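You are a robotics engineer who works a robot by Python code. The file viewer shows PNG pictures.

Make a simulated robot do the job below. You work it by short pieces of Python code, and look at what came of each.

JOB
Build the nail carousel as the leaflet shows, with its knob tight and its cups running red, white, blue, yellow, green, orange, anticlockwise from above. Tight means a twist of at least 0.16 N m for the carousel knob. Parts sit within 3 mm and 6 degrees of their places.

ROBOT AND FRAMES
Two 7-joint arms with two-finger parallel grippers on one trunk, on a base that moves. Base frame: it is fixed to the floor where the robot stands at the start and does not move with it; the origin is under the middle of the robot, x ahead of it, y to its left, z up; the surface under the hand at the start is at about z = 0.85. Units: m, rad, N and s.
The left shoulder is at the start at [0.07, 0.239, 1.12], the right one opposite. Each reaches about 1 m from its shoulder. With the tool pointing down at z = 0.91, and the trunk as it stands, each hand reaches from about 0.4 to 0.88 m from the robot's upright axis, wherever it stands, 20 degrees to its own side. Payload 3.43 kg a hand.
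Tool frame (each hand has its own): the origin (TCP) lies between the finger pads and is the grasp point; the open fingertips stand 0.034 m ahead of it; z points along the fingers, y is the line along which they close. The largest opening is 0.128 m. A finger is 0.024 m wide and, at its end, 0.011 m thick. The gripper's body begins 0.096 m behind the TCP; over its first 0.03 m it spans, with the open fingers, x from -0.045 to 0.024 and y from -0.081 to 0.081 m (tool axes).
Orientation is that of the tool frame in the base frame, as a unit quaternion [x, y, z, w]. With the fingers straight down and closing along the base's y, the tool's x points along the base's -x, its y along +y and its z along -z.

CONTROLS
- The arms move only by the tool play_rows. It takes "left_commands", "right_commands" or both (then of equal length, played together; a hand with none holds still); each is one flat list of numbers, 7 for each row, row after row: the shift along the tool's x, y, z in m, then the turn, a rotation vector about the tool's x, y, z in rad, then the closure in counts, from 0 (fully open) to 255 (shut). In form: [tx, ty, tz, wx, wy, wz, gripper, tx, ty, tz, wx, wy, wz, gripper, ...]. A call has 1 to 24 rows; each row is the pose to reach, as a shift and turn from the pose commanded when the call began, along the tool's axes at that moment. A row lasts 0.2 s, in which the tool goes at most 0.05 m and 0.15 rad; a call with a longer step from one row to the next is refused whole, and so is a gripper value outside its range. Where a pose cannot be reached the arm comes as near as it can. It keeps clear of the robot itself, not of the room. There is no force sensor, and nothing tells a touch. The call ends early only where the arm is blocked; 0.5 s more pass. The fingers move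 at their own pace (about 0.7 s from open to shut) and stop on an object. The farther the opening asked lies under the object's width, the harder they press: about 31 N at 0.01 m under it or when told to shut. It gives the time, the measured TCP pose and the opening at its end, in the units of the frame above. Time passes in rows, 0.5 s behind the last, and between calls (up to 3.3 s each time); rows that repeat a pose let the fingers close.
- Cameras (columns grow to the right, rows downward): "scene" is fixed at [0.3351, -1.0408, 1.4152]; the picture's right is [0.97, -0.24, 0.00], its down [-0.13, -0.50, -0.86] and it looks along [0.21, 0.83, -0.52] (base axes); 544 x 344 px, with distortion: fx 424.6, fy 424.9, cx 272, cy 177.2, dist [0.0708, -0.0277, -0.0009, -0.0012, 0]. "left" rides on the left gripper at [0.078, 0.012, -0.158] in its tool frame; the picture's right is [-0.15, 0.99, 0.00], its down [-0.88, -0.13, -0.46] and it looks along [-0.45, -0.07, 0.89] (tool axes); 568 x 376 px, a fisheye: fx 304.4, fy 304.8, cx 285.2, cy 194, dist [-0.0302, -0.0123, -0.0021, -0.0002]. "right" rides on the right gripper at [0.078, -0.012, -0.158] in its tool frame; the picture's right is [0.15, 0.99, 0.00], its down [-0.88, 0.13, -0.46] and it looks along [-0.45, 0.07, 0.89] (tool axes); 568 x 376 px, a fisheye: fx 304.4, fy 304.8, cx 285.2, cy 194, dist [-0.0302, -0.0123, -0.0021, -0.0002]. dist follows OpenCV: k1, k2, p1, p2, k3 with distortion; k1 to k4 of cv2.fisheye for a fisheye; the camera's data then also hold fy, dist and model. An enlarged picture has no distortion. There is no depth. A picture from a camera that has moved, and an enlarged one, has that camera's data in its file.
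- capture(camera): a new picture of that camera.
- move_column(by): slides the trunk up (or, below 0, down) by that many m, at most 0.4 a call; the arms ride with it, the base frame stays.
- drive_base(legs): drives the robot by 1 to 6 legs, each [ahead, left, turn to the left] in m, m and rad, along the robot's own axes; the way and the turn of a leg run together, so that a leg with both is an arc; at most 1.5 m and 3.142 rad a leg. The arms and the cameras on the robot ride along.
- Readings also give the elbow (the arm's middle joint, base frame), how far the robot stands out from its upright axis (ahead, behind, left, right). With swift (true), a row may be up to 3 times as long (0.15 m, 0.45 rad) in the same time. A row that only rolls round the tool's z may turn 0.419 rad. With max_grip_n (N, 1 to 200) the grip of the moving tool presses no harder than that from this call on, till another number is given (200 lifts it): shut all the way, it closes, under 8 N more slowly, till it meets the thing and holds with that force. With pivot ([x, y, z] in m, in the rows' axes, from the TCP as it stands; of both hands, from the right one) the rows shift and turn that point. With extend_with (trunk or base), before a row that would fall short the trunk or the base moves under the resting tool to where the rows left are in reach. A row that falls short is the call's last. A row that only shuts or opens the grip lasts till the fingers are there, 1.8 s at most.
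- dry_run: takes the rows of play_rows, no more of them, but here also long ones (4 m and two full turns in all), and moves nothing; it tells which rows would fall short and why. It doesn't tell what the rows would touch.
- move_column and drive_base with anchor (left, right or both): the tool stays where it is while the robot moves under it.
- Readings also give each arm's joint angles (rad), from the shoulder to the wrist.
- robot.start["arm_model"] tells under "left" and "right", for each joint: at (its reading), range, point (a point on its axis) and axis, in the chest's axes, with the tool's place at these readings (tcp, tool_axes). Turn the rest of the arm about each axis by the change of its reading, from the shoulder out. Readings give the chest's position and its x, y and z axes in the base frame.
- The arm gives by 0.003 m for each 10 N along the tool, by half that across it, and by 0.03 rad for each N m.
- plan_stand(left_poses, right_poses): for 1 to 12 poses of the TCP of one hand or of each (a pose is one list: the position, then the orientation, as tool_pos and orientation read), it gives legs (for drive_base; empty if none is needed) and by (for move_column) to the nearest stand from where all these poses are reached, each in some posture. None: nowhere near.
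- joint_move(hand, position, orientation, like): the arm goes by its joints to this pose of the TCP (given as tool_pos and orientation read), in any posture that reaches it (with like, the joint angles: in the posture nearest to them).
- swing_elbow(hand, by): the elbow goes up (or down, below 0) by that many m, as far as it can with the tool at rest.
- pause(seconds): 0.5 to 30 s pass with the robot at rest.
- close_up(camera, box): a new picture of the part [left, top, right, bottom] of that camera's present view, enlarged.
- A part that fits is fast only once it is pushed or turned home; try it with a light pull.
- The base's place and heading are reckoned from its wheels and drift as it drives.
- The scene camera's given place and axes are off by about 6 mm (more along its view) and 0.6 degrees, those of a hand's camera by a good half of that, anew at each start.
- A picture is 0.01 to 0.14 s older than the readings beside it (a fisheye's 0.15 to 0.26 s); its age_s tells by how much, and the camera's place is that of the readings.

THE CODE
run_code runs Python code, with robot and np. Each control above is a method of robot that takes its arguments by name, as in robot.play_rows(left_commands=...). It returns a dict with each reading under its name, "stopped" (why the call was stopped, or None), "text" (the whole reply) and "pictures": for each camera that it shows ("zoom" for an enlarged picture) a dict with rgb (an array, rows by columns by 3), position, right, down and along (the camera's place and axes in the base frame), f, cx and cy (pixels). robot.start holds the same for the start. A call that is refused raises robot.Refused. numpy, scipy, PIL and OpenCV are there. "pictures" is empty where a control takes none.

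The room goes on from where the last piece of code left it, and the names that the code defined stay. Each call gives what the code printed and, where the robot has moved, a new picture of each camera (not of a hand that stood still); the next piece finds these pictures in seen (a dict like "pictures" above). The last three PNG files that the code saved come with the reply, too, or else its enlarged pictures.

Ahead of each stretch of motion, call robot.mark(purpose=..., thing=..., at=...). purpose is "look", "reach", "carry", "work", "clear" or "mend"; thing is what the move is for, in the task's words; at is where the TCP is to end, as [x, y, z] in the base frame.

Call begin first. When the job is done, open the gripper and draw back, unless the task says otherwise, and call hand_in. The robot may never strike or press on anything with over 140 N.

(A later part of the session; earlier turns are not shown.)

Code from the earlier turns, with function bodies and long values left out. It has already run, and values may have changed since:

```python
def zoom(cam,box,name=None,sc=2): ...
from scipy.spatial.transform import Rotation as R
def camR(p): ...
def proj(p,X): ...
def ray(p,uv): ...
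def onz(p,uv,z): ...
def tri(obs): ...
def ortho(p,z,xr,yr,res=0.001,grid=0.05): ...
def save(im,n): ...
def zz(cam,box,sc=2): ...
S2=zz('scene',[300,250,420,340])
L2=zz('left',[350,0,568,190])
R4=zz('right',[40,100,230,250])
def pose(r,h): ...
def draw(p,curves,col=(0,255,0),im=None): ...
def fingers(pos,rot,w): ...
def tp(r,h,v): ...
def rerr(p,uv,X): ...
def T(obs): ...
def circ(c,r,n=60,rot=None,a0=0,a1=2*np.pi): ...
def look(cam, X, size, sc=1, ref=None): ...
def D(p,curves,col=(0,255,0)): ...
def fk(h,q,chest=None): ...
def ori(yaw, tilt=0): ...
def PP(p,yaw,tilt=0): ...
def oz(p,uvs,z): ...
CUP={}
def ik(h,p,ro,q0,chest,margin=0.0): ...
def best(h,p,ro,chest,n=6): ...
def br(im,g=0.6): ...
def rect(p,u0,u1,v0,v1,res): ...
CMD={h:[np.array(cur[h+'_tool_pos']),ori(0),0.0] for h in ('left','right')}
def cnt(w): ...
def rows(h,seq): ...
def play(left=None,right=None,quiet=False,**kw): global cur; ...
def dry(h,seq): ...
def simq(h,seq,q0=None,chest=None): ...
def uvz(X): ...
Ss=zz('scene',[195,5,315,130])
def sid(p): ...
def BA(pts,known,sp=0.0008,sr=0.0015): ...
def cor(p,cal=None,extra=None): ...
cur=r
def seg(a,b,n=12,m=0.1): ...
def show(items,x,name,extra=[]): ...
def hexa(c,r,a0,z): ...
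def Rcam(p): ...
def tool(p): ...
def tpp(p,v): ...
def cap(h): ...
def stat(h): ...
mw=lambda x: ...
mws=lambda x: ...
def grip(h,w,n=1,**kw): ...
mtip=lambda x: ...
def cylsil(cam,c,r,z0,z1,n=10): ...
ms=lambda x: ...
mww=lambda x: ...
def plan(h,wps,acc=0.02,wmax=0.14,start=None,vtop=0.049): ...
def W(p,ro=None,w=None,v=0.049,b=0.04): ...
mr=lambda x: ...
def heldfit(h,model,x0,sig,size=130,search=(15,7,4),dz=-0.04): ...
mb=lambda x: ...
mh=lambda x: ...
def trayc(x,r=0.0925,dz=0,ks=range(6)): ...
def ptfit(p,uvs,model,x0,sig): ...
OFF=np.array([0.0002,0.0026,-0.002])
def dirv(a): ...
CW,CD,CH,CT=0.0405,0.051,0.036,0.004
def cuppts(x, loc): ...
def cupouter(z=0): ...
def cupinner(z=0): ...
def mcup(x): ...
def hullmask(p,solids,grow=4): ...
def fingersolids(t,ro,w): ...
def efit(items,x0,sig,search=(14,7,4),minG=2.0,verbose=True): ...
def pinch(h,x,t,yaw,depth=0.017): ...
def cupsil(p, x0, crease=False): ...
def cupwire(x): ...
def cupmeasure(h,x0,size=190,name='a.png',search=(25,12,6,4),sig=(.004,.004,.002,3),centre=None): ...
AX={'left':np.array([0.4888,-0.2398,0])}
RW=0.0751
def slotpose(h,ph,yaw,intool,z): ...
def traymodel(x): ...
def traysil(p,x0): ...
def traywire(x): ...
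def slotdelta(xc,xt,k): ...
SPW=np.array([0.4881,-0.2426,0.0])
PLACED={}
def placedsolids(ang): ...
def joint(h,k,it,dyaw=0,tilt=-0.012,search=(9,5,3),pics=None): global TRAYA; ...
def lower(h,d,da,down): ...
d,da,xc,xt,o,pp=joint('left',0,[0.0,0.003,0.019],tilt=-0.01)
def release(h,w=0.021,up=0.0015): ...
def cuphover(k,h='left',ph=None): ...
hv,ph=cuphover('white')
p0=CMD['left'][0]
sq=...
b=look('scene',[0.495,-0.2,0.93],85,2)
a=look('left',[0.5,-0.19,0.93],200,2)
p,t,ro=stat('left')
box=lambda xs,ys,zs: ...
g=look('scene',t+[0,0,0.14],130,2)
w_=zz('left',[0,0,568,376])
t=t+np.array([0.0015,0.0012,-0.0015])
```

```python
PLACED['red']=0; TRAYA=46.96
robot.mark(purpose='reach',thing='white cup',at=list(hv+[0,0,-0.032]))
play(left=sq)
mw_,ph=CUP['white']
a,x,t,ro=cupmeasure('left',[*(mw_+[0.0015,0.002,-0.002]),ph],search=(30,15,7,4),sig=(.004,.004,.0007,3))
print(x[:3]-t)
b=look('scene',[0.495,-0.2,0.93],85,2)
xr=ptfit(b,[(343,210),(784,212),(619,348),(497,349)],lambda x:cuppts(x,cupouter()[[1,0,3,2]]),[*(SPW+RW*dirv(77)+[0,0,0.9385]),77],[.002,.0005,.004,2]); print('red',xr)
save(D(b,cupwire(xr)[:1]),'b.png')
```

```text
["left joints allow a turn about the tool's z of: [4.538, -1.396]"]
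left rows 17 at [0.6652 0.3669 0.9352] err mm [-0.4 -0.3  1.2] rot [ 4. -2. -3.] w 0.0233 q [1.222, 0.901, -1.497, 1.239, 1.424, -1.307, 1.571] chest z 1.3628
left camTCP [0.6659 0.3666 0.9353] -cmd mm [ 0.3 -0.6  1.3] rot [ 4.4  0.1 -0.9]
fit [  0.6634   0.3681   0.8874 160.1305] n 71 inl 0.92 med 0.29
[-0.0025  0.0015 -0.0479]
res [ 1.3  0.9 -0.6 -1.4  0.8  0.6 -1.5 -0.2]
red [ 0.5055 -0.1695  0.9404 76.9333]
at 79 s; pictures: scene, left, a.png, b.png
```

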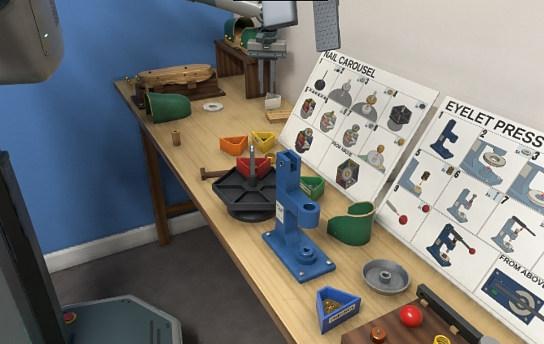

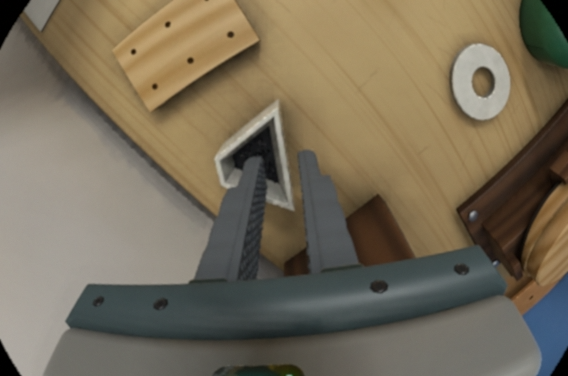

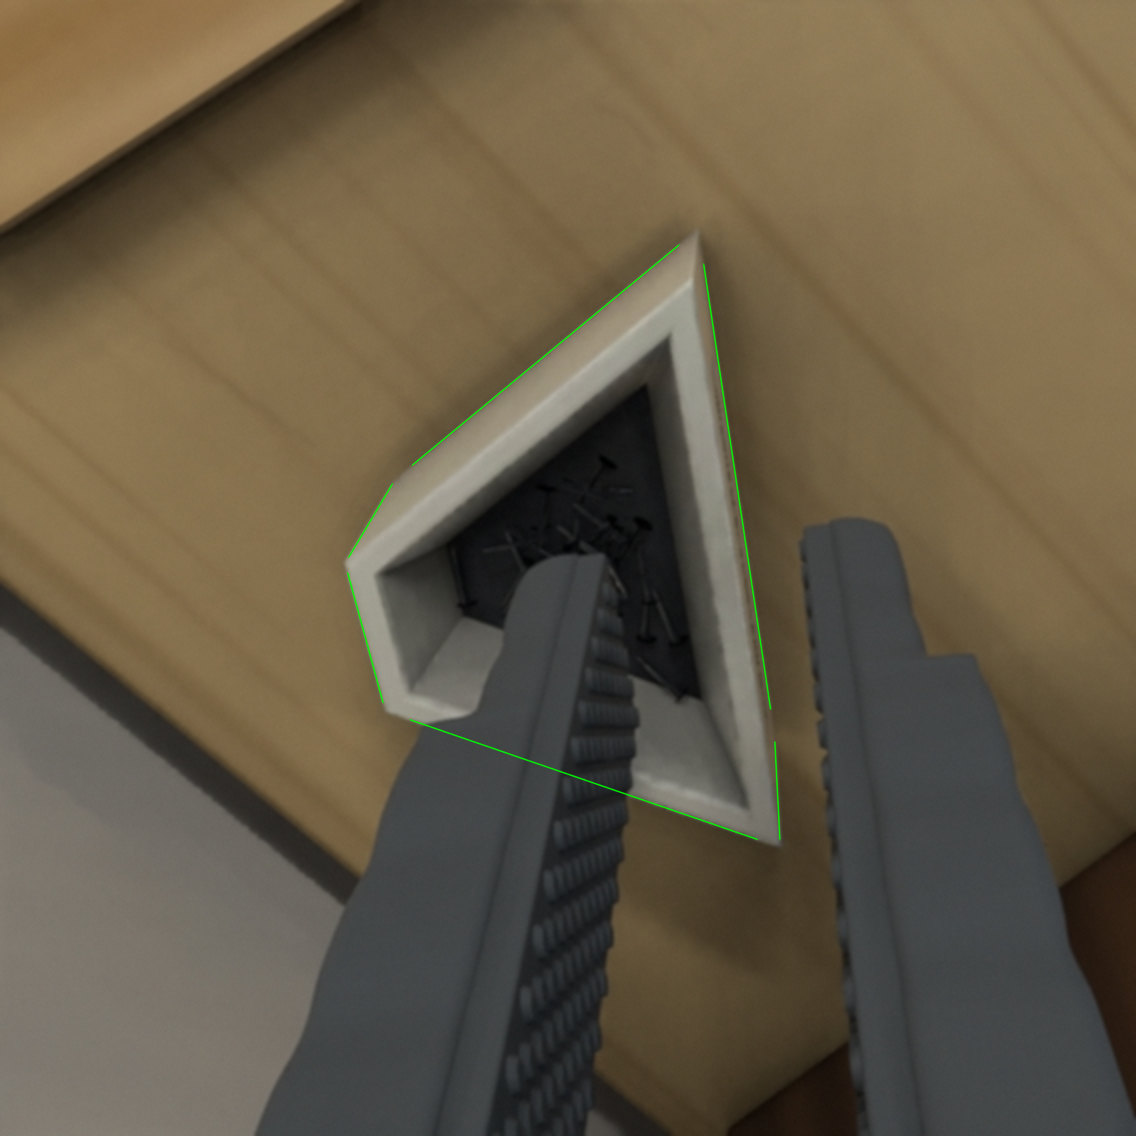

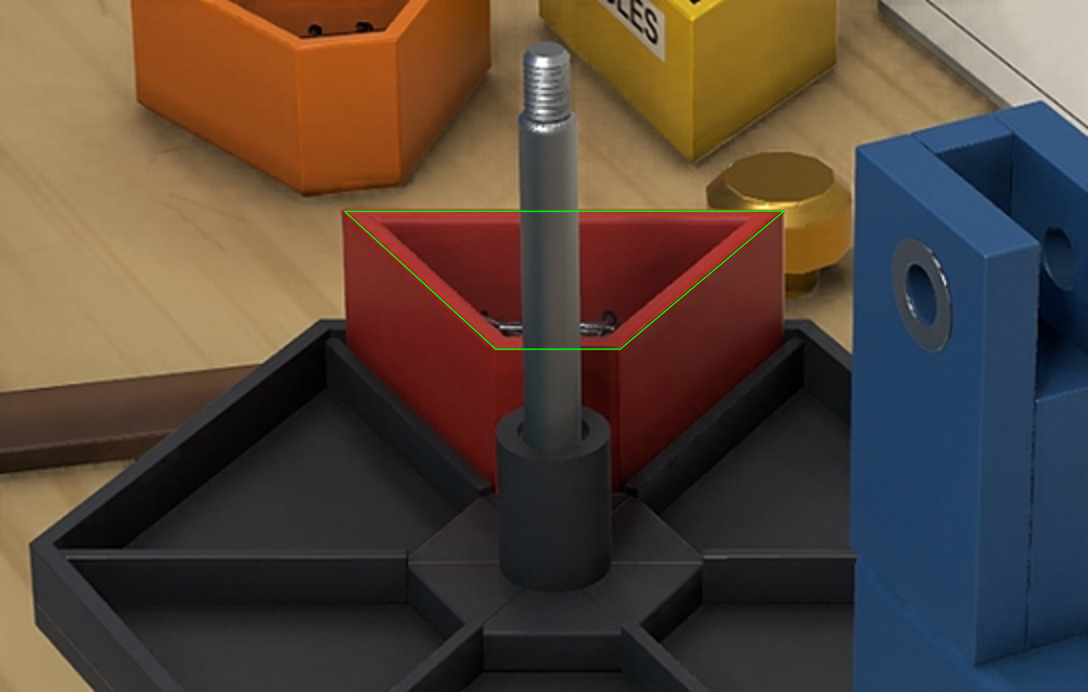

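```python
def pinch(h,x,t,yaw,depth=0.017):
    g=np.array(x[:3])-0.0042*dirv(x[3])+[0,0,0.034-depth]
    p0=CMD[h][0]+(g-t); r_=ori(yaw)
    sq=plan(h,[W(p0+[0,0,0.018],r_,b=0.004),W(p0,v=0.012)])
    play(**{h:sq+[(p0,r_,255)]},max_grip_n=30)
    return p0
def inhand(h,ph,sgn=1):
    p,t,ro=stat(h)
    a,x,t,ro=cupmeasure(h,[*(t+0.004*dirv(ph)+[0,0,-0.0175]),ph],search=(10,6,4),sig=(.002,.002,.0005,1.5))
    it=ro.inv().apply(x[:3]-t); print('in tool',it); return it,x
p0=pinch('left',x,t,x[3]-90); ph=x[3]
it,x=inhand('left',ph)
assert 0.006<cur['left_grip_width']<0.011
ps=TRAYA+30+60*1
tg=slotpose('left',ps,ps-90,[it[0],0.0038],0.975); print(tg)
robot.mark(purpose='carry',thing='white cup',at=list(tg-[0,0,0.017]))
sq=plan('left',[W(p0+[0,0,0.015],v=0.012,b=0),W([p0[0],p0[1],1.015],b=0.05),W(tg+0.012*dirv(ps)+[0,0,0.04],ori(ps-90),b=0.03,v=0.045),W(tg,v=0.012)]); dry('left',sq)
play(left=sq)
d,da,xc,xt,o,pp=joint('left',1,[it[0],0.003,0.0185],tilt=-0.02)
```

```text
["left joints allow a turn about the tool's z of: [4.538, -1.396]"]
left rows 5 at [0.6671 0.366  0.9049] err mm [ 0.  -1.2  1.8] rot [ 3. -5. -1.] w 0.0084 q [1.175, 0.871, -1.492, 1.178, 1.414, -1.26, 1.545] chest z 1.3628
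left camTCP [0.667  0.3645 0.9045] -cmd mm [-0.1 -2.7  1.4] rot [ 2.2 -1.8 -2. ]
left camTCP [0.667  0.3645 0.9045] -cmd mm [-0.1 -2.7  1.4] rot [ 2.2 -1.8 -2. ]
fit [  0.6628   0.3664   0.8881 159.7788] n 48 inl 0.88 med 0.23
in tool [-0.0003  0.0046  0.0164]
[ 0.4365 -0.1913  0.975 ]
left 22 every row is in reach
["left joints allow a turn about the tool's z of: [5.585, -0.524]"]
left rows 22 at [ 0.4371 -0.1924  0.9744] err mm [ 0.6 -1.1 -0.6] rot [ 0.  0. -1.] w 0.0084 q [1.229, 0.112, -1.63, 1.89, 1.213, -1.587, 2.608] chest z 1.3628
left camTCP [ 0.4375 -0.1944  0.9749] -cmd mm [ 1.  -3.1 -0.1] rot [ 0.2 -0.5  2.4]
fit [  0.4332  -0.196    0.9598 136.8978  -0.0381   0.0067   0.4878  -0.2457
   0.9159  46.9855   0.0019   0.0042  -0.002 ] n 257 inl 0.91 med 0.31
in tool [-0.0003  0.0035  0.0171]
shift mm [0.84 0.72] radial -0.12 tang -1.11 turn 0.09 bottom over rim 7.8
at 86 s; pictures: scene, left, a.png, b.png
```

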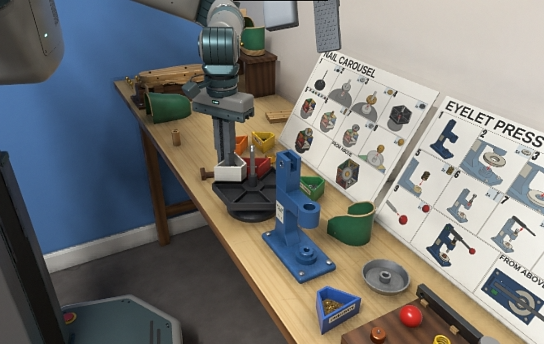

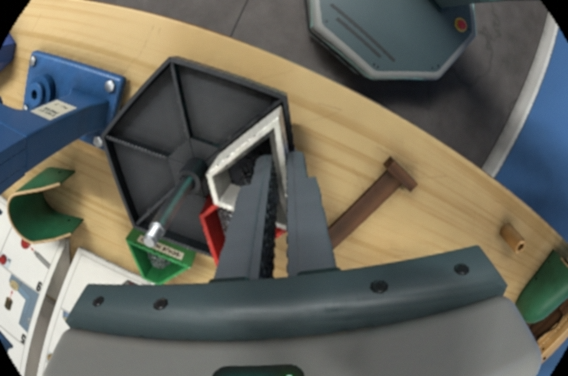

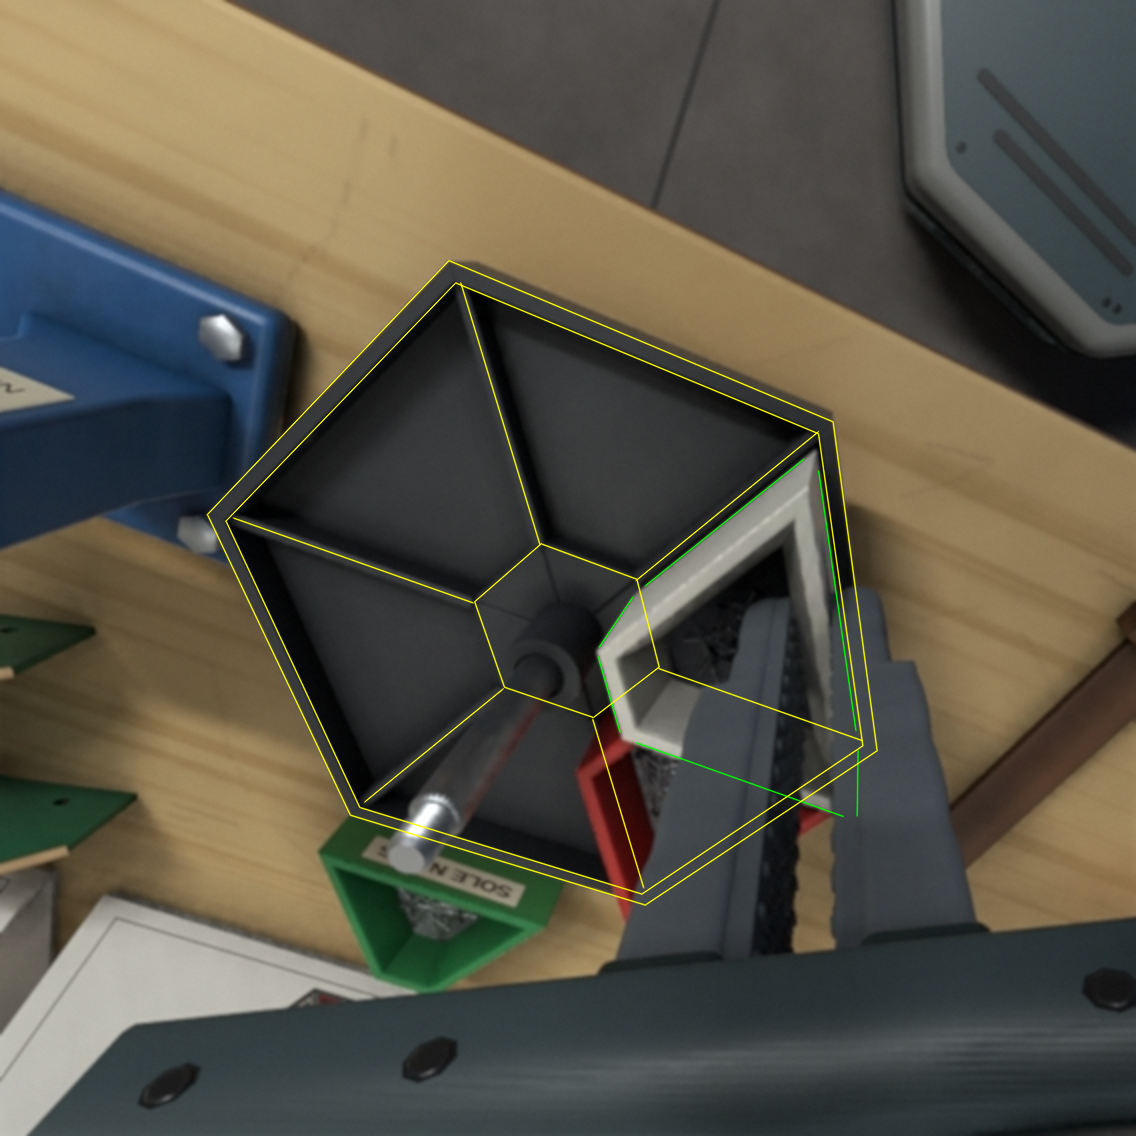

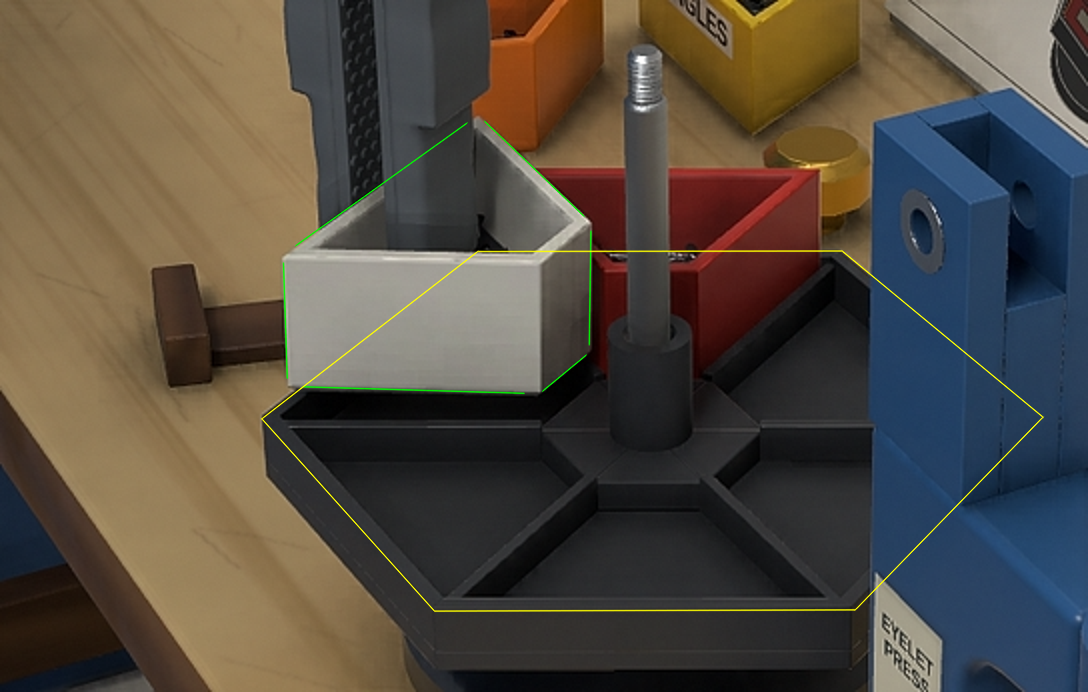

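```python
lower('left',d,da,0.0172)
b=look('scene',[0.47,-0.21,0.93],95,2)
want=[*(SPW+RW*dirv(ps)+[0,0,0.9404]),ps]; save(D(b,cupwire(want)[:1]),'b.png')
a=look('left',[0.46,-0.215,0.93],200,1); save(a['rgb'],'a.png')
X,e=T([(S2,(402,655)),(R4,(678,426))]); print('board corner',X,e); print(oz(S2,(995,368),X[2]))
```

```text
["left joints allow a turn about the tool's z of: [5.585, -0.698]"]
left rows 4 at [ 0.4379 -0.1907  0.9585] err mm [ 0.5 -0.1  0.7] rot [ 0.  0. -2.] w 0.0083 q [1.208, 0.117, -1.646, 1.876, 1.187, -1.569, 2.592] chest z 1.3629
board corner [ 0.543  -0.6435  0.8755] [0.0005, 0.0005]
[ 0.6988 -0.6029  0.8755]
at 87 s; pictures: scene, left, b.png, a.png
```

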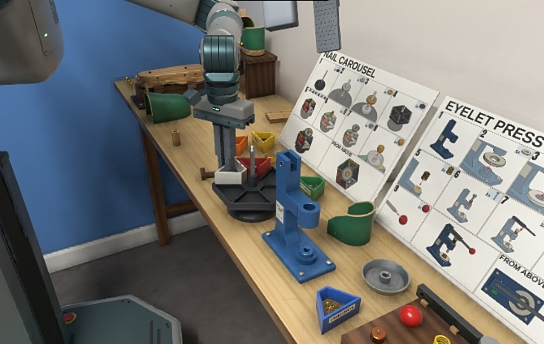

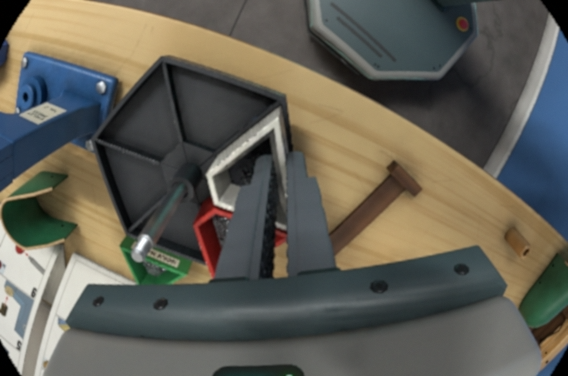

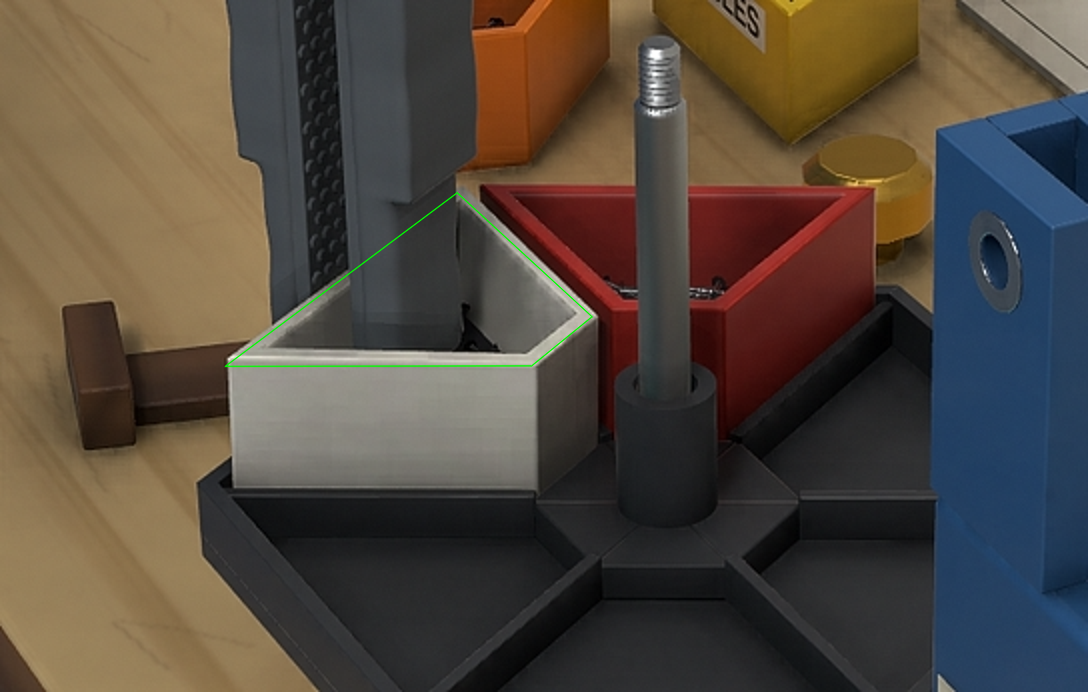

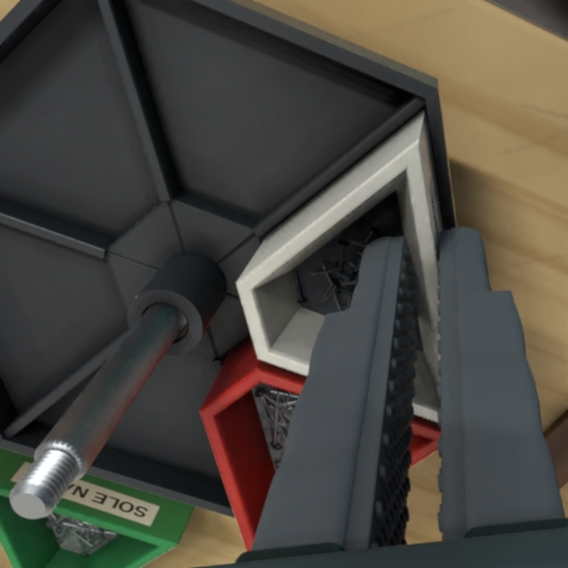

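```python
robot.mark(purpose='clear',thing='white cup',at=[0.437,-0.191,1.02])
release('left',up=0.001); PLACED['white']=1
hvl,phl=cuphover('yellow'); hvr,phr=cuphover('blue'); p0=CMD['left'][0]
sl=plan('left',[W([p0[0],p0[1],1.04],b=0.03),W(hvl+[0,0,0.08],ori(phl+90),0.021,b=0.05),W(hvl)])
sr=plan('right',[W(hvr+[0,0,0.13],ori(phr+90),0.022,b=0.05),W(hvr+[0,0,0.003])])
dry('left',sl); dry('right',sr)
robot.mark(purpose='reach',thing='blue cup and yellow cup',at=list(hvr+[0,0,-0.032]))
play(left=sl,right=sr)
mw_,ph=CUP['yellow']; al,xl,tl_,rol=cupmeasure('left',[*(mw_+[0.0015,0.002,-0.001]),ph],search=(30,15,7,4),sig=(.004,.004,.0007,3),name='a.png'); print(xl[:3]-tl_)
mw_,ph=CUP['blue']; ar,xr,tr_,ror=cupmeasure('right',[*(mw_+[0.0015,0.002,-0.001]),ph],search=(30,15,7,4),sig=(.004,.004,.0007,3),name='b.png'); print(xr[:3]-tr_)
```

```text
open 0.0211
left 21 every row is in reach
right 13 every row is in reach
["left joints allow a turn about the tool's z of: [2.967, -3.142]", "right joints allow a turn about the tool's z of: [3.142, -2.793]"]
left rows 21 at [0.5657 0.05   0.9345] err mm [-0.  -0.9  0.5] rot [ 6. -5.  1.] w 0.0211 q [1.332, 0.602, -1.763, 1.799, 1.286, -1.306, -0.086] chest z 1.3646
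right rows 21 at [ 0.5591 -0.5994  0.9336] err mm [ 0.2 -1.7 -3.4] rot [ 0. -2. -1.] w 0.023 q [-1.152, 2.546, -0.009, 1.627, 2.48, -0.361, -0.272] chest z 1.3646
left camTCP [0.5651 0.0493 0.9346] -cmd mm [-0.6 -1.7  0.6] rot [ 5.2 -4.4  1.2]
fit [   0.5608    0.0486    0.8876 -166.7436] n 76 inl 0.95 med 0.73
[-0.0044 -0.0007 -0.047 ]
right camTCP [ 0.5596 -0.5996  0.936 ] -cmd mm [ 0.7 -1.8 -1. ] rot [ 0.3 -1.2 -1.6]
fit [  0.5627  -0.6012   0.8847 -70.0782] n 75 inl 0.77 med 0.42
[ 0.0032 -0.0016 -0.0513]
at 94 s; pictures: scene, right, left, a.png, b.png
```

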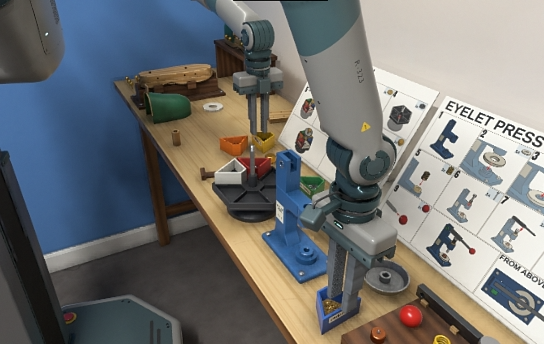

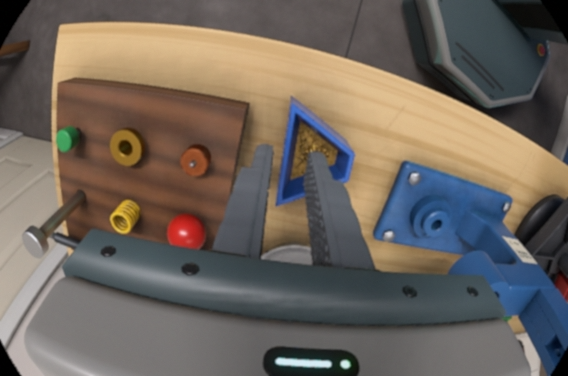

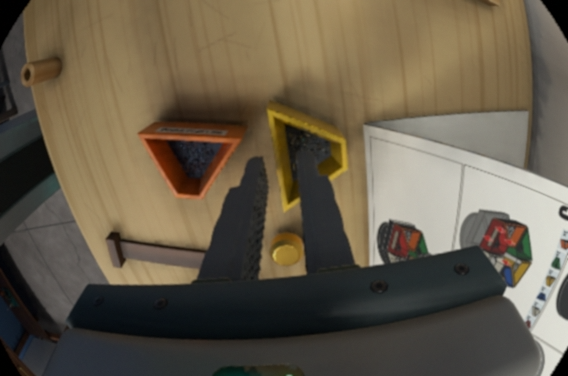

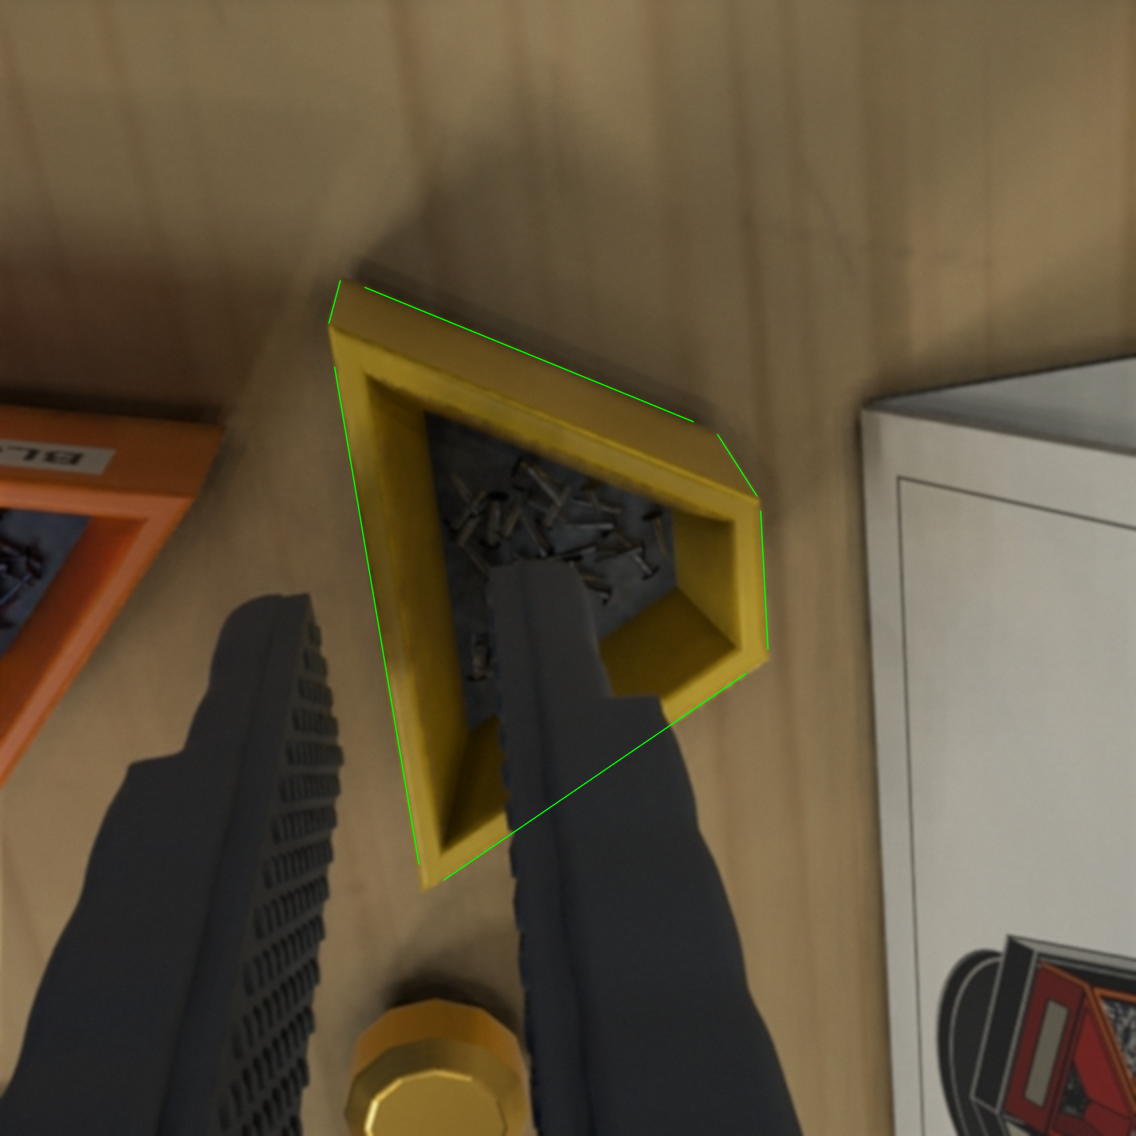

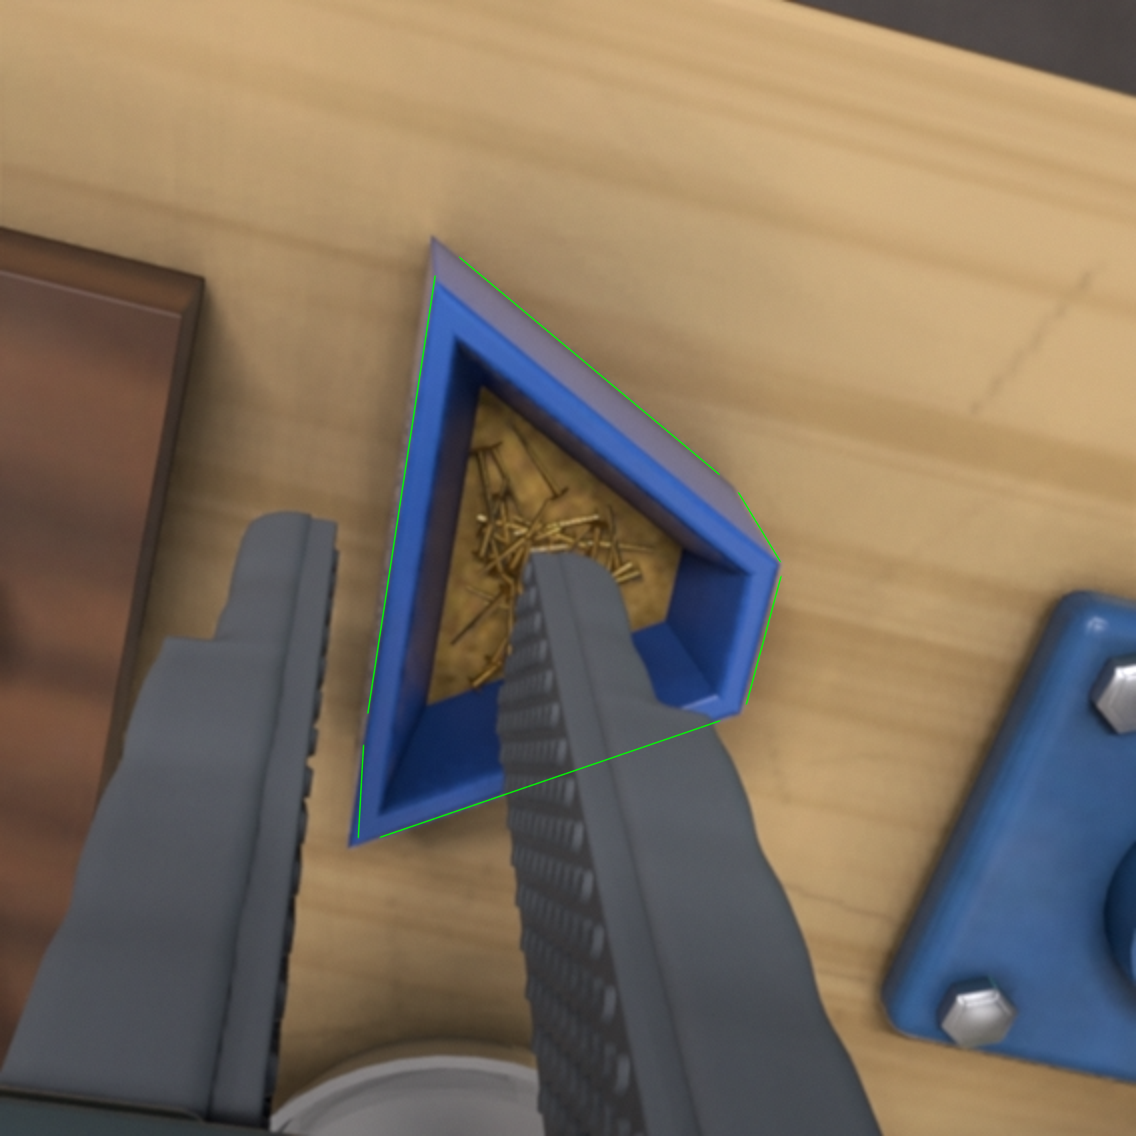

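```python
xr=ptfit(ar,[(436,281),(349,847),(741,713),(780,563)],lambda x:cuppts(x,cupouter()),[*xr[:2],0.887,-70],[.004,.004,.002,2]); print(xr,xr[:3]-tr_)
AX['right']=AX['left']+[0.0015,0.001,0]
g=xr[:3]-0.0042*dirv(xr[3])+[0,0,0.017]; pg=CMD['right'][0]+g-tr_
ps=TRAYA+150; tg=slotpose('right',ps,ps+90-360,[0,-0.0038],0.977)
test=[(pg,ori(20),0),(pg+[0,0,0.1],ori(20),0),(np.array([0.42,-0.5,1.03]),ori(-20),0),(np.array([0.39,-0.33,1.02]),ori(-73),0),(tg,ori(-73),0),(tg-[0,0,0.02],ori(-73),0)]
dry('right',test); print(cur['right_elbow'])
for q,e,el in simq('right',test): print(q.round(2),round(e,3),el.round(2))
```

```text
res [-0.3 -0.3  0.3 -0.  -0.3 -0.9  0.4  1.2]
[  0.5621  -0.6028   0.8878 -69.9718] [ 0.0025 -0.0033 -0.0482]
right 6 right hand would fall short: row 1, 4, 5, 6 (row 1: joint 1, 2 at its end (1 is at the shoulder); short by 0.032 m and 0.0 rad; another posture of the arm reaches the last pose; with extend_with the robot looks for a place from which the rows are in reach)
[0.4076, -0.5905, 1.4784]
[-1.13  2.49 -0.    1.71  2.22 -0.28 -0.06] 0.366 [ 0.4  -0.61  1.48]
[-0.99  2.47  0.04  1.69  2.29 -0.52 -0.13] 0.0 [ 0.37 -0.61  1.52]
[-0.83  2.29  0.13  2.27  1.44 -0.65  1.48] 0.0 [ 0.31 -0.67  1.54]
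[-1.13  2.54  0.57  2.41  1.29 -0.8   2.98] 0.093 [ 0.41 -0.57  1.5 ]
[-1.13  2.55  0.55  2.35  1.24 -0.6   2.98] 0.684 [ 0.41 -0.57  1.5 ]
[-1.13  2.55  0.5   2.34  1.21 -0.54  2.98] 0.81 [ 0.41 -0.58  1.5 ]
at 94 s; pictures: scene
```

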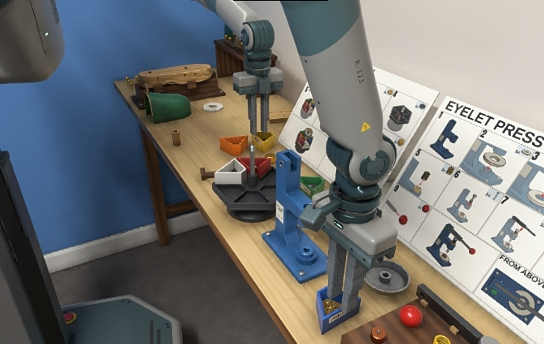

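```python
ch=np.array(cur['chest position']); qa=np.array(cur['right_joint angles'])
qlike=np.array([1.1,0.9,-1.5,1.7,1.3,-1.2,1.0])
qb,e=ik('right',CMD['right'][0]+[0,0,0.0],ori(20),qlike,ch,0.1); print('good posture at hover',qb.round(2),e,fk('right',qb,ch)[2][3])
for q,e,el in simq('right',test,q0=qb): print(q.round(2),round(e,3),el.round(2))
for start in ([0.56,-0.6,1.18],[0.48,-0.62,1.2],[0.42,-0.66,1.2]):
    sq=plan('right',[W(start)]); q1=simq('right',sq)[-1][0]
    q2,e=ik('right',np.array([0.53,-0.6,1.16]),ori(20),qb,ch,0.1)
    print(start,q1.round(2),q2.round(2))
    for s_ in np.linspace(0,1,7):
        p_,r_,J=fk('right',q1+(q2-q1)*s_,ch); print('  ',p_.round(2),r_.apply([0,0,1]).round(2),'wrist',J[5].round(2),'elbow',J[3].round(2))
```

```text
good posture at hover [ 1.15  1.14 -1.52  1.62  1.38 -1.25  0.16] 7.29572402512065e-05 [ 0.2654 -0.7241  1.2837]
[ 1.11  1.11 -1.54  1.57  1.36 -1.2   0.15] 0.0 [ 0.27 -0.72  1.27]
[ 1.25  1.18 -1.48  1.69  1.43 -1.38  0.17] 0.0 [ 0.26 -0.73  1.31]
[ 1.2   1.32 -1.47  2.27  1.34 -1.44  1.31] 0.0 [ 0.2  -0.76  1.32]
[ 1.1   0.9  -1.41  2.44  1.23 -1.65  2.78] 0.0 [ 0.34 -0.66  1.24]
[ 1.06  0.69 -1.46  2.27  1.14 -1.65  2.82] 0.0 [ 0.38 -0.6   1.2 ]
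[ 1.03  0.69 -1.48  2.25  1.09 -1.63  2.8 ] 0.0 [ 0.38 -0.59  1.19]
[0.56, -0.6, 1.18] [-0.62  2.54 -0.07  1.73  2.5  -0.79 -0.3 ] [ 1.47  1.27 -1.36  1.83  1.57 -1.69  0.21]
   [ 0.56 -0.6   1.18] [ 0. -0. -1.] wrist [ 0.56 -0.6   1.42] elbow [ 0.3  -0.59  1.64]
   [ 0.48 -0.71  1.23] [ 0.04  0.01 -1.  ] wrist [ 0.47 -0.71  1.47] elbow [ 0.18 -0.67  1.64]
   [ 0.4  -0.76  1.21] [ 0.05  0.09 -0.99] wrist [ 0.39 -0.78  1.45] elbow [ 0.08 -0.72  1.58]
   [ 0.38 -0.75  1.16] [ 0.03  0.2  -0.98] wrist [ 0.37 -0.8   1.39] elbow [ 0.05 -0.76  1.49]
   [ 0.4  -0.71  1.12] [-0.01  0.25 -0.97] wrist [ 0.4  -0.77  1.35] elbow [ 0.07 -0.78  1.4 ]
   [ 0.46 -0.65  1.11] [-0.04  0.19 -0.98] wrist [ 0.47 -0.7   1.34] elbow [ 0.14 -0.77  1.35]
   [ 0.53 -0.6   1.16] [ 0.  0. -1.] wrist [ 0.53 -0.6   1.4 ] elbow [ 0.23 -0.75  1.36]
[0.48, -0.62, 1.2] [-0.4   2.52 -0.25  1.93  2.45 -0.73 -0.32] [ 1.47  1.27 -1.36  1.83  1.57 -1.69  0.21]
   [ 0.48 -0.62  1.2 ] [ 0. -0. -1.] wrist [ 0.48 -0.62  1.44] elbow [ 0.24 -0.61  1.67]
   [ 0.42 -0.69  1.22] [ 0.04  0.05 -1.  ] wrist [ 0.41 -0.71  1.46] elbow [ 0.13 -0.67  1.64]
   [ 0.37 -0.72  1.19] [ 0.06  0.14 -0.99] wrist [ 0.36 -0.76  1.43] elbow [ 0.05 -0.73  1.57]
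   [ 0.37 -0.72  1.15] [ 0.04  0.23 -0.97] wrist [ 0.36 -0.77  1.38] elbow [ 0.03 -0.76  1.48]
   [ 0.4  -0.68  1.11] [-0.    0.26 -0.97] wrist [ 0.4  -0.74  1.34] elbow [ 0.07 -0.78  1.39]
   [ 0.46 -0.64  1.11] [-0.03  0.19 -0.98] wrist [ 0.47 -0.68  1.35] elbow [ 0.14 -0.77  1.35]
   [ 0.53 -0.6   1.16] [ 0.  0. -1.] wrist [ 0.53 -0.6   1.4 ] elbow [ 0.23 -0.75  1.36]
[0.42, -0.66, 1.2] [-0.26  2.48 -0.44  2.01  2.41 -0.71 -0.41] [ 1.47  1.27 -1.36  1.83  1.57 -1.69  0.21]
   [ 0.42 -0.66  1.2 ] [-0. -0. -1.] wrist [ 0.42 -0.66  1.44] elbow [ 0.18 -0.62  1.68]
   [ 0.37 -0.7   1.2 ] [ 0.03  0.08 -1.  ] wrist [ 0.37 -0.72  1.43] elbow [ 0.09 -0.69  1.63]
   [ 0.35 -0.72  1.17] [ 0.04  0.18 -0.98] wrist [ 0.34 -0.76  1.4 ] elbow [ 0.04 -0.73  1.55]
   [ 0.36 -0.7   1.13] [ 0.02  0.25 -0.97] wrist [ 0.35 -0.76  1.36] elbow [ 0.03 -0.76  1.46]
   [ 0.4  -0.67  1.1 ] [-0.01  0.26 -0.96] wrist [ 0.4  -0.73  1.33] elbow [ 0.07 -0.78  1.39]
   [ 0.46 -0.63  1.11] [-0.04  0.18 -0.98] wrist [ 0.47 -0.68  1.34] elbow [ 0.14 -0.77  1.35]
   [ 0.53 -0.6   1.16] [ 0.  0. -1.] wrist [ 0.53 -0.6   1.4 ] elbow [ 0.23 -0.75  1.36]
at 94 s; pictures: none, as the robot has not moved
```

```python
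hv0=CMD['right'][0].copy()
robot.mark(purpose='mend',thing='right arm posture for the blue cup',at=[0.545,-0.6,1.10])
play(right=plan('right',[W(hv0+[0,0,0.06],b=0.03),W([0.52,-0.61,1.11])]))
q2,e=ik('right',np.array([0.545,-0.6,1.10]),ori(20),qb,ch,0.1)
r=robot.joint_move(hand='right',position=[0.545,-0.6,1.10],orientation=[float(v) for v in ori(20).as_quat()],like=[float(v) for v in q2]); cur=r; print(r['text'])
CMD['right'][0]=np.array([0.545,-0.6,1.10]); CMD['right'][1]=ori(20)
stat('right');
```

```text
["right joints allow a turn about the tool's z of: [3.316, -3.142]"]
right rows 7 at [ 0.5216 -0.613   1.1064] err mm [ 1.6 -3.  -3.6] rot [ 1. -4. -1.] w 0.023 q [-0.653, 2.304, 0.037, 1.854, 2.082, -0.773, -0.005] chest z 1.3639
clock: 101.7
left_tool_pos: [0.5657, 0.0497, 0.9347]
left_orientation: [0.621, 0.784, 0.004, 0.0]
left_grip_width: 0.0211
left_joint angles: [1.337, 0.602, -1.77, 1.799, 1.292, -1.302, -0.084]
left_elbow: [0.4267, 0.3469, 1.2723]
right_tool_pos: [0.5454, -0.6, 1.0995]
right_orientation: [-0.173, 0.985, 0.0, -0.001]
right_grip_width: 0.023
right_joint angles: [1.419, 1.248, -1.443, 1.796, 1.518, -1.562, 0.197]
right_elbow: [0.2334, -0.7446, 1.344]
trunk travel left (down, up): [-0.844, 0.096]
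robot x, y, heading: [0.0018, -0.1085, 0.0]
stands out: [0.633, 0.299, 0.529, 0.711]
chest position: [0.005, -0.1111, 1.3634]
chest axes: [[1.0, 0.0, -0.0038], [0.0, 1.0, 0.0011], [0.0038, -0.0011, 1.0]]
right camTCP [ 0.546  -0.6003  1.0997] -cmd mm [ 1.  -0.3 -0.3] rot [ 0.2  1.2 -1.7]
at 102 s; pictures: scene, right
```

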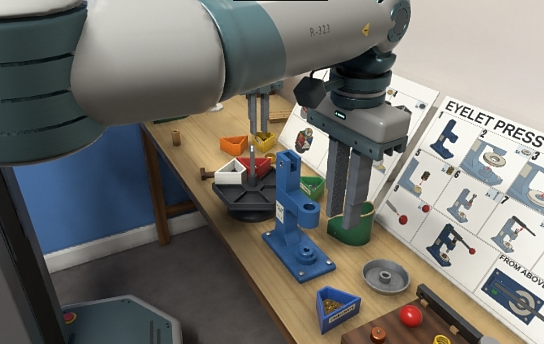

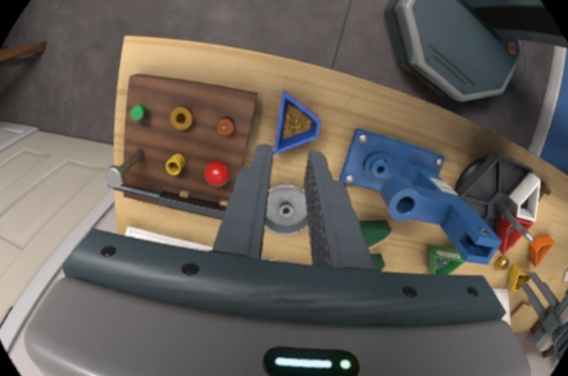

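```python
robot.mark(purpose='reach',thing='blue cup',at=[0.56,-0.599,0.904])
hv=np.array([0.5602,-0.5988,0.936])
play(right=plan('right',[W(hv+[0,0,0.05],ori(20),b=0.03),W(hv)]))
p,tr_,ror=stat('right')
def cupsil(p,x0):
    top=cupouter(0); bot=cupouter(-CH); C=cor(p)['position']; Tw=cuppts(x0,top); cen=Tw.mean(0)
    vis=[]; graz=[]
    for i in range(4):
        a_,b_=Tw[i],Tw[(i+1)%4]; n=np.cross(b_-a_,[0,0,1]); n*=np.sign(n@(a_-cen)); n/=np.linalg.norm(n); dd=n@(C-a_); vis.append(dd>0); graz.append(0<dd<0.015)
    E=[]
    for i in range(4):
        j=(i+1)%4; n=int(np.linalg.norm(top[i]-top[j])/0.003)
        if graz[i] and GRAZE: E.append((top[i],top[j],n)); continue
        E.append((bot[i],bot[j],n) if vis[i] else (top[i],top[j],n))
        if vis[i]!=vis[j] and not (GRAZE and graz[j]): E.append((top[j],bot[j],8))
    return lambda x:[seg(*cuppts(x,[e[0],e[1]]),e[2],0.06) for e in E]
GRAZE=True
ar,xr,tr_,ror=cupmeasure('right',[0.5621,-0.6028,0.8875,-70],search=(20,10,6,4),sig=(.004,.004,.0007,3),name='b.png'); print(xr[:3]-tr_)
```

```text
["right joints allow a turn about the tool's z of: [2.793, -3.142]"]
right rows 6 at [ 0.5598 -0.5983  0.935 ] err mm [-0.4  0.5 -1. ] rot [2. 2. 1.] w 0.023 q [1.168, 1.14, -1.531, 1.625, 1.375, -1.255, 0.166] chest z 1.3661
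right camTCP [ 0.5615 -0.5977  0.9355] -cmd mm [ 1.3  1.1 -0.5] rot [-1.8  1.  -0.2]
right camTCP [ 0.5615 -0.5977  0.9355] -cmd mm [ 1.3  1.1 -0.5] rot [-1.8  1.  -0.2]
fit [  0.5631  -0.6034   0.8872 -70.0174] n 67 inl 0.99 med 0.21
[ 0.0016 -0.0057 -0.0482]
at 104 s; pictures: scene, right, b.png
```

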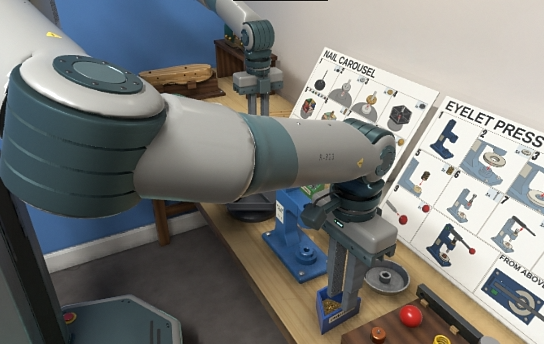

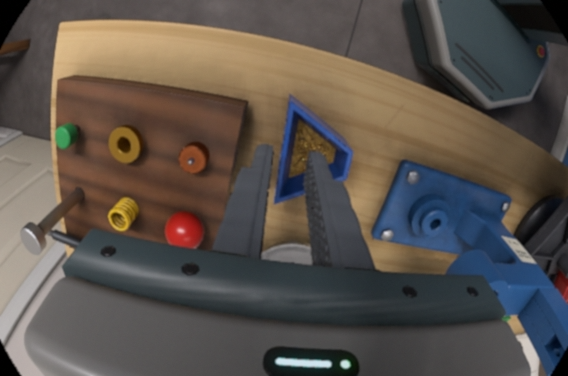

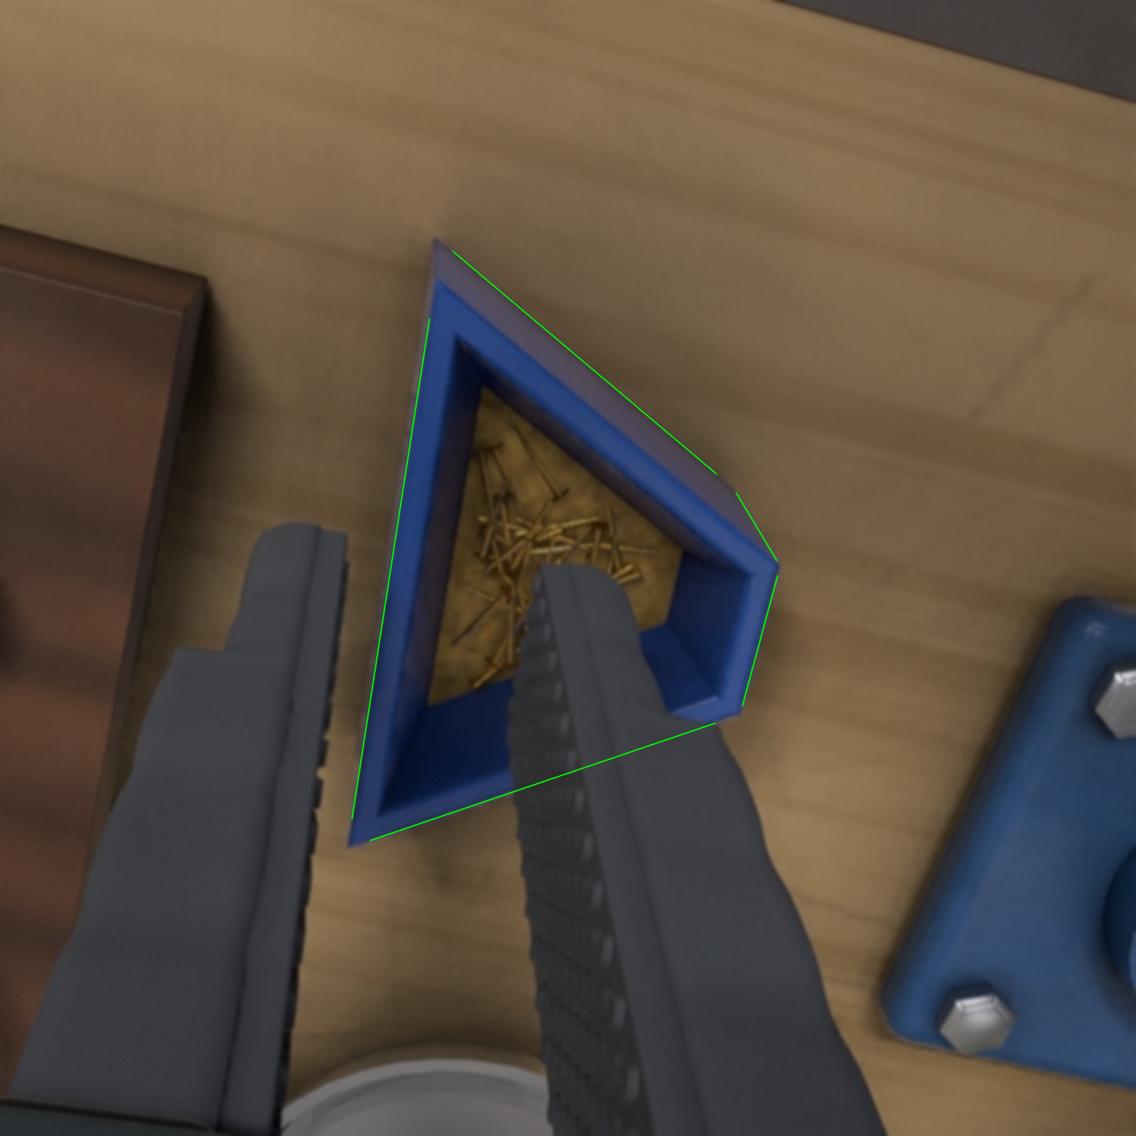

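```python
p0=pinch('right',xr,tr_,xr[3]+90); ph=xr[3]
it,x=inhand('right',ph)
assert 0.006<cur['right_grip_width']<0.011
ps=TRAYA+30+60*2
AX['right']=AX['left']+[0.0005,0.0,0]
tg=slotpose('right',ps,ps-270,[it[0],-0.0038],0.977); print(tg)
sq=plan('right',[W(p0+[0,0,0.015],v=0.012,b=0),W([p0[0],p0[1],1.0],b=0.05),W([0.43,-0.51,1.02],ori(-12),b=0.07),W(tg+0.012*dirv(ps)+[0,0,0.04],ori(ps-270),b=0.03,v=0.045),W(tg,v=0.012)]); dry('right',sq)
```

```text
["right joints allow a turn about the tool's z of: [2.793, -3.142]"]
right rows 5 at [ 0.5617 -0.6006  0.9062] err mm [ 1.3 -0.1  1.4] rot [ 3.  5. -1.] w 0.0081 q [1.147, 1.115, -1.571, 1.574, 1.374, -1.194, 0.148] chest z 1.3649
right camTCP [ 0.561  -0.6005  0.9055] -cmd mm [0.6 0.  0.7] rot [1.  4.9 1. ]
right camTCP [ 0.561  -0.6005  0.9055] -cmd mm [0.6 0.  0.7] rot [1.  4.9 1. ]
fit [  0.5625  -0.6047   0.8872 -70.0378] n 44 inl 1.0 med 0.2
in tool [-0.0001 -0.0045  0.0183]
[ 0.4211 -0.2605  0.977 ]
right 20 every row is in reach
at 106 s; pictures: scene, right, a.png
```

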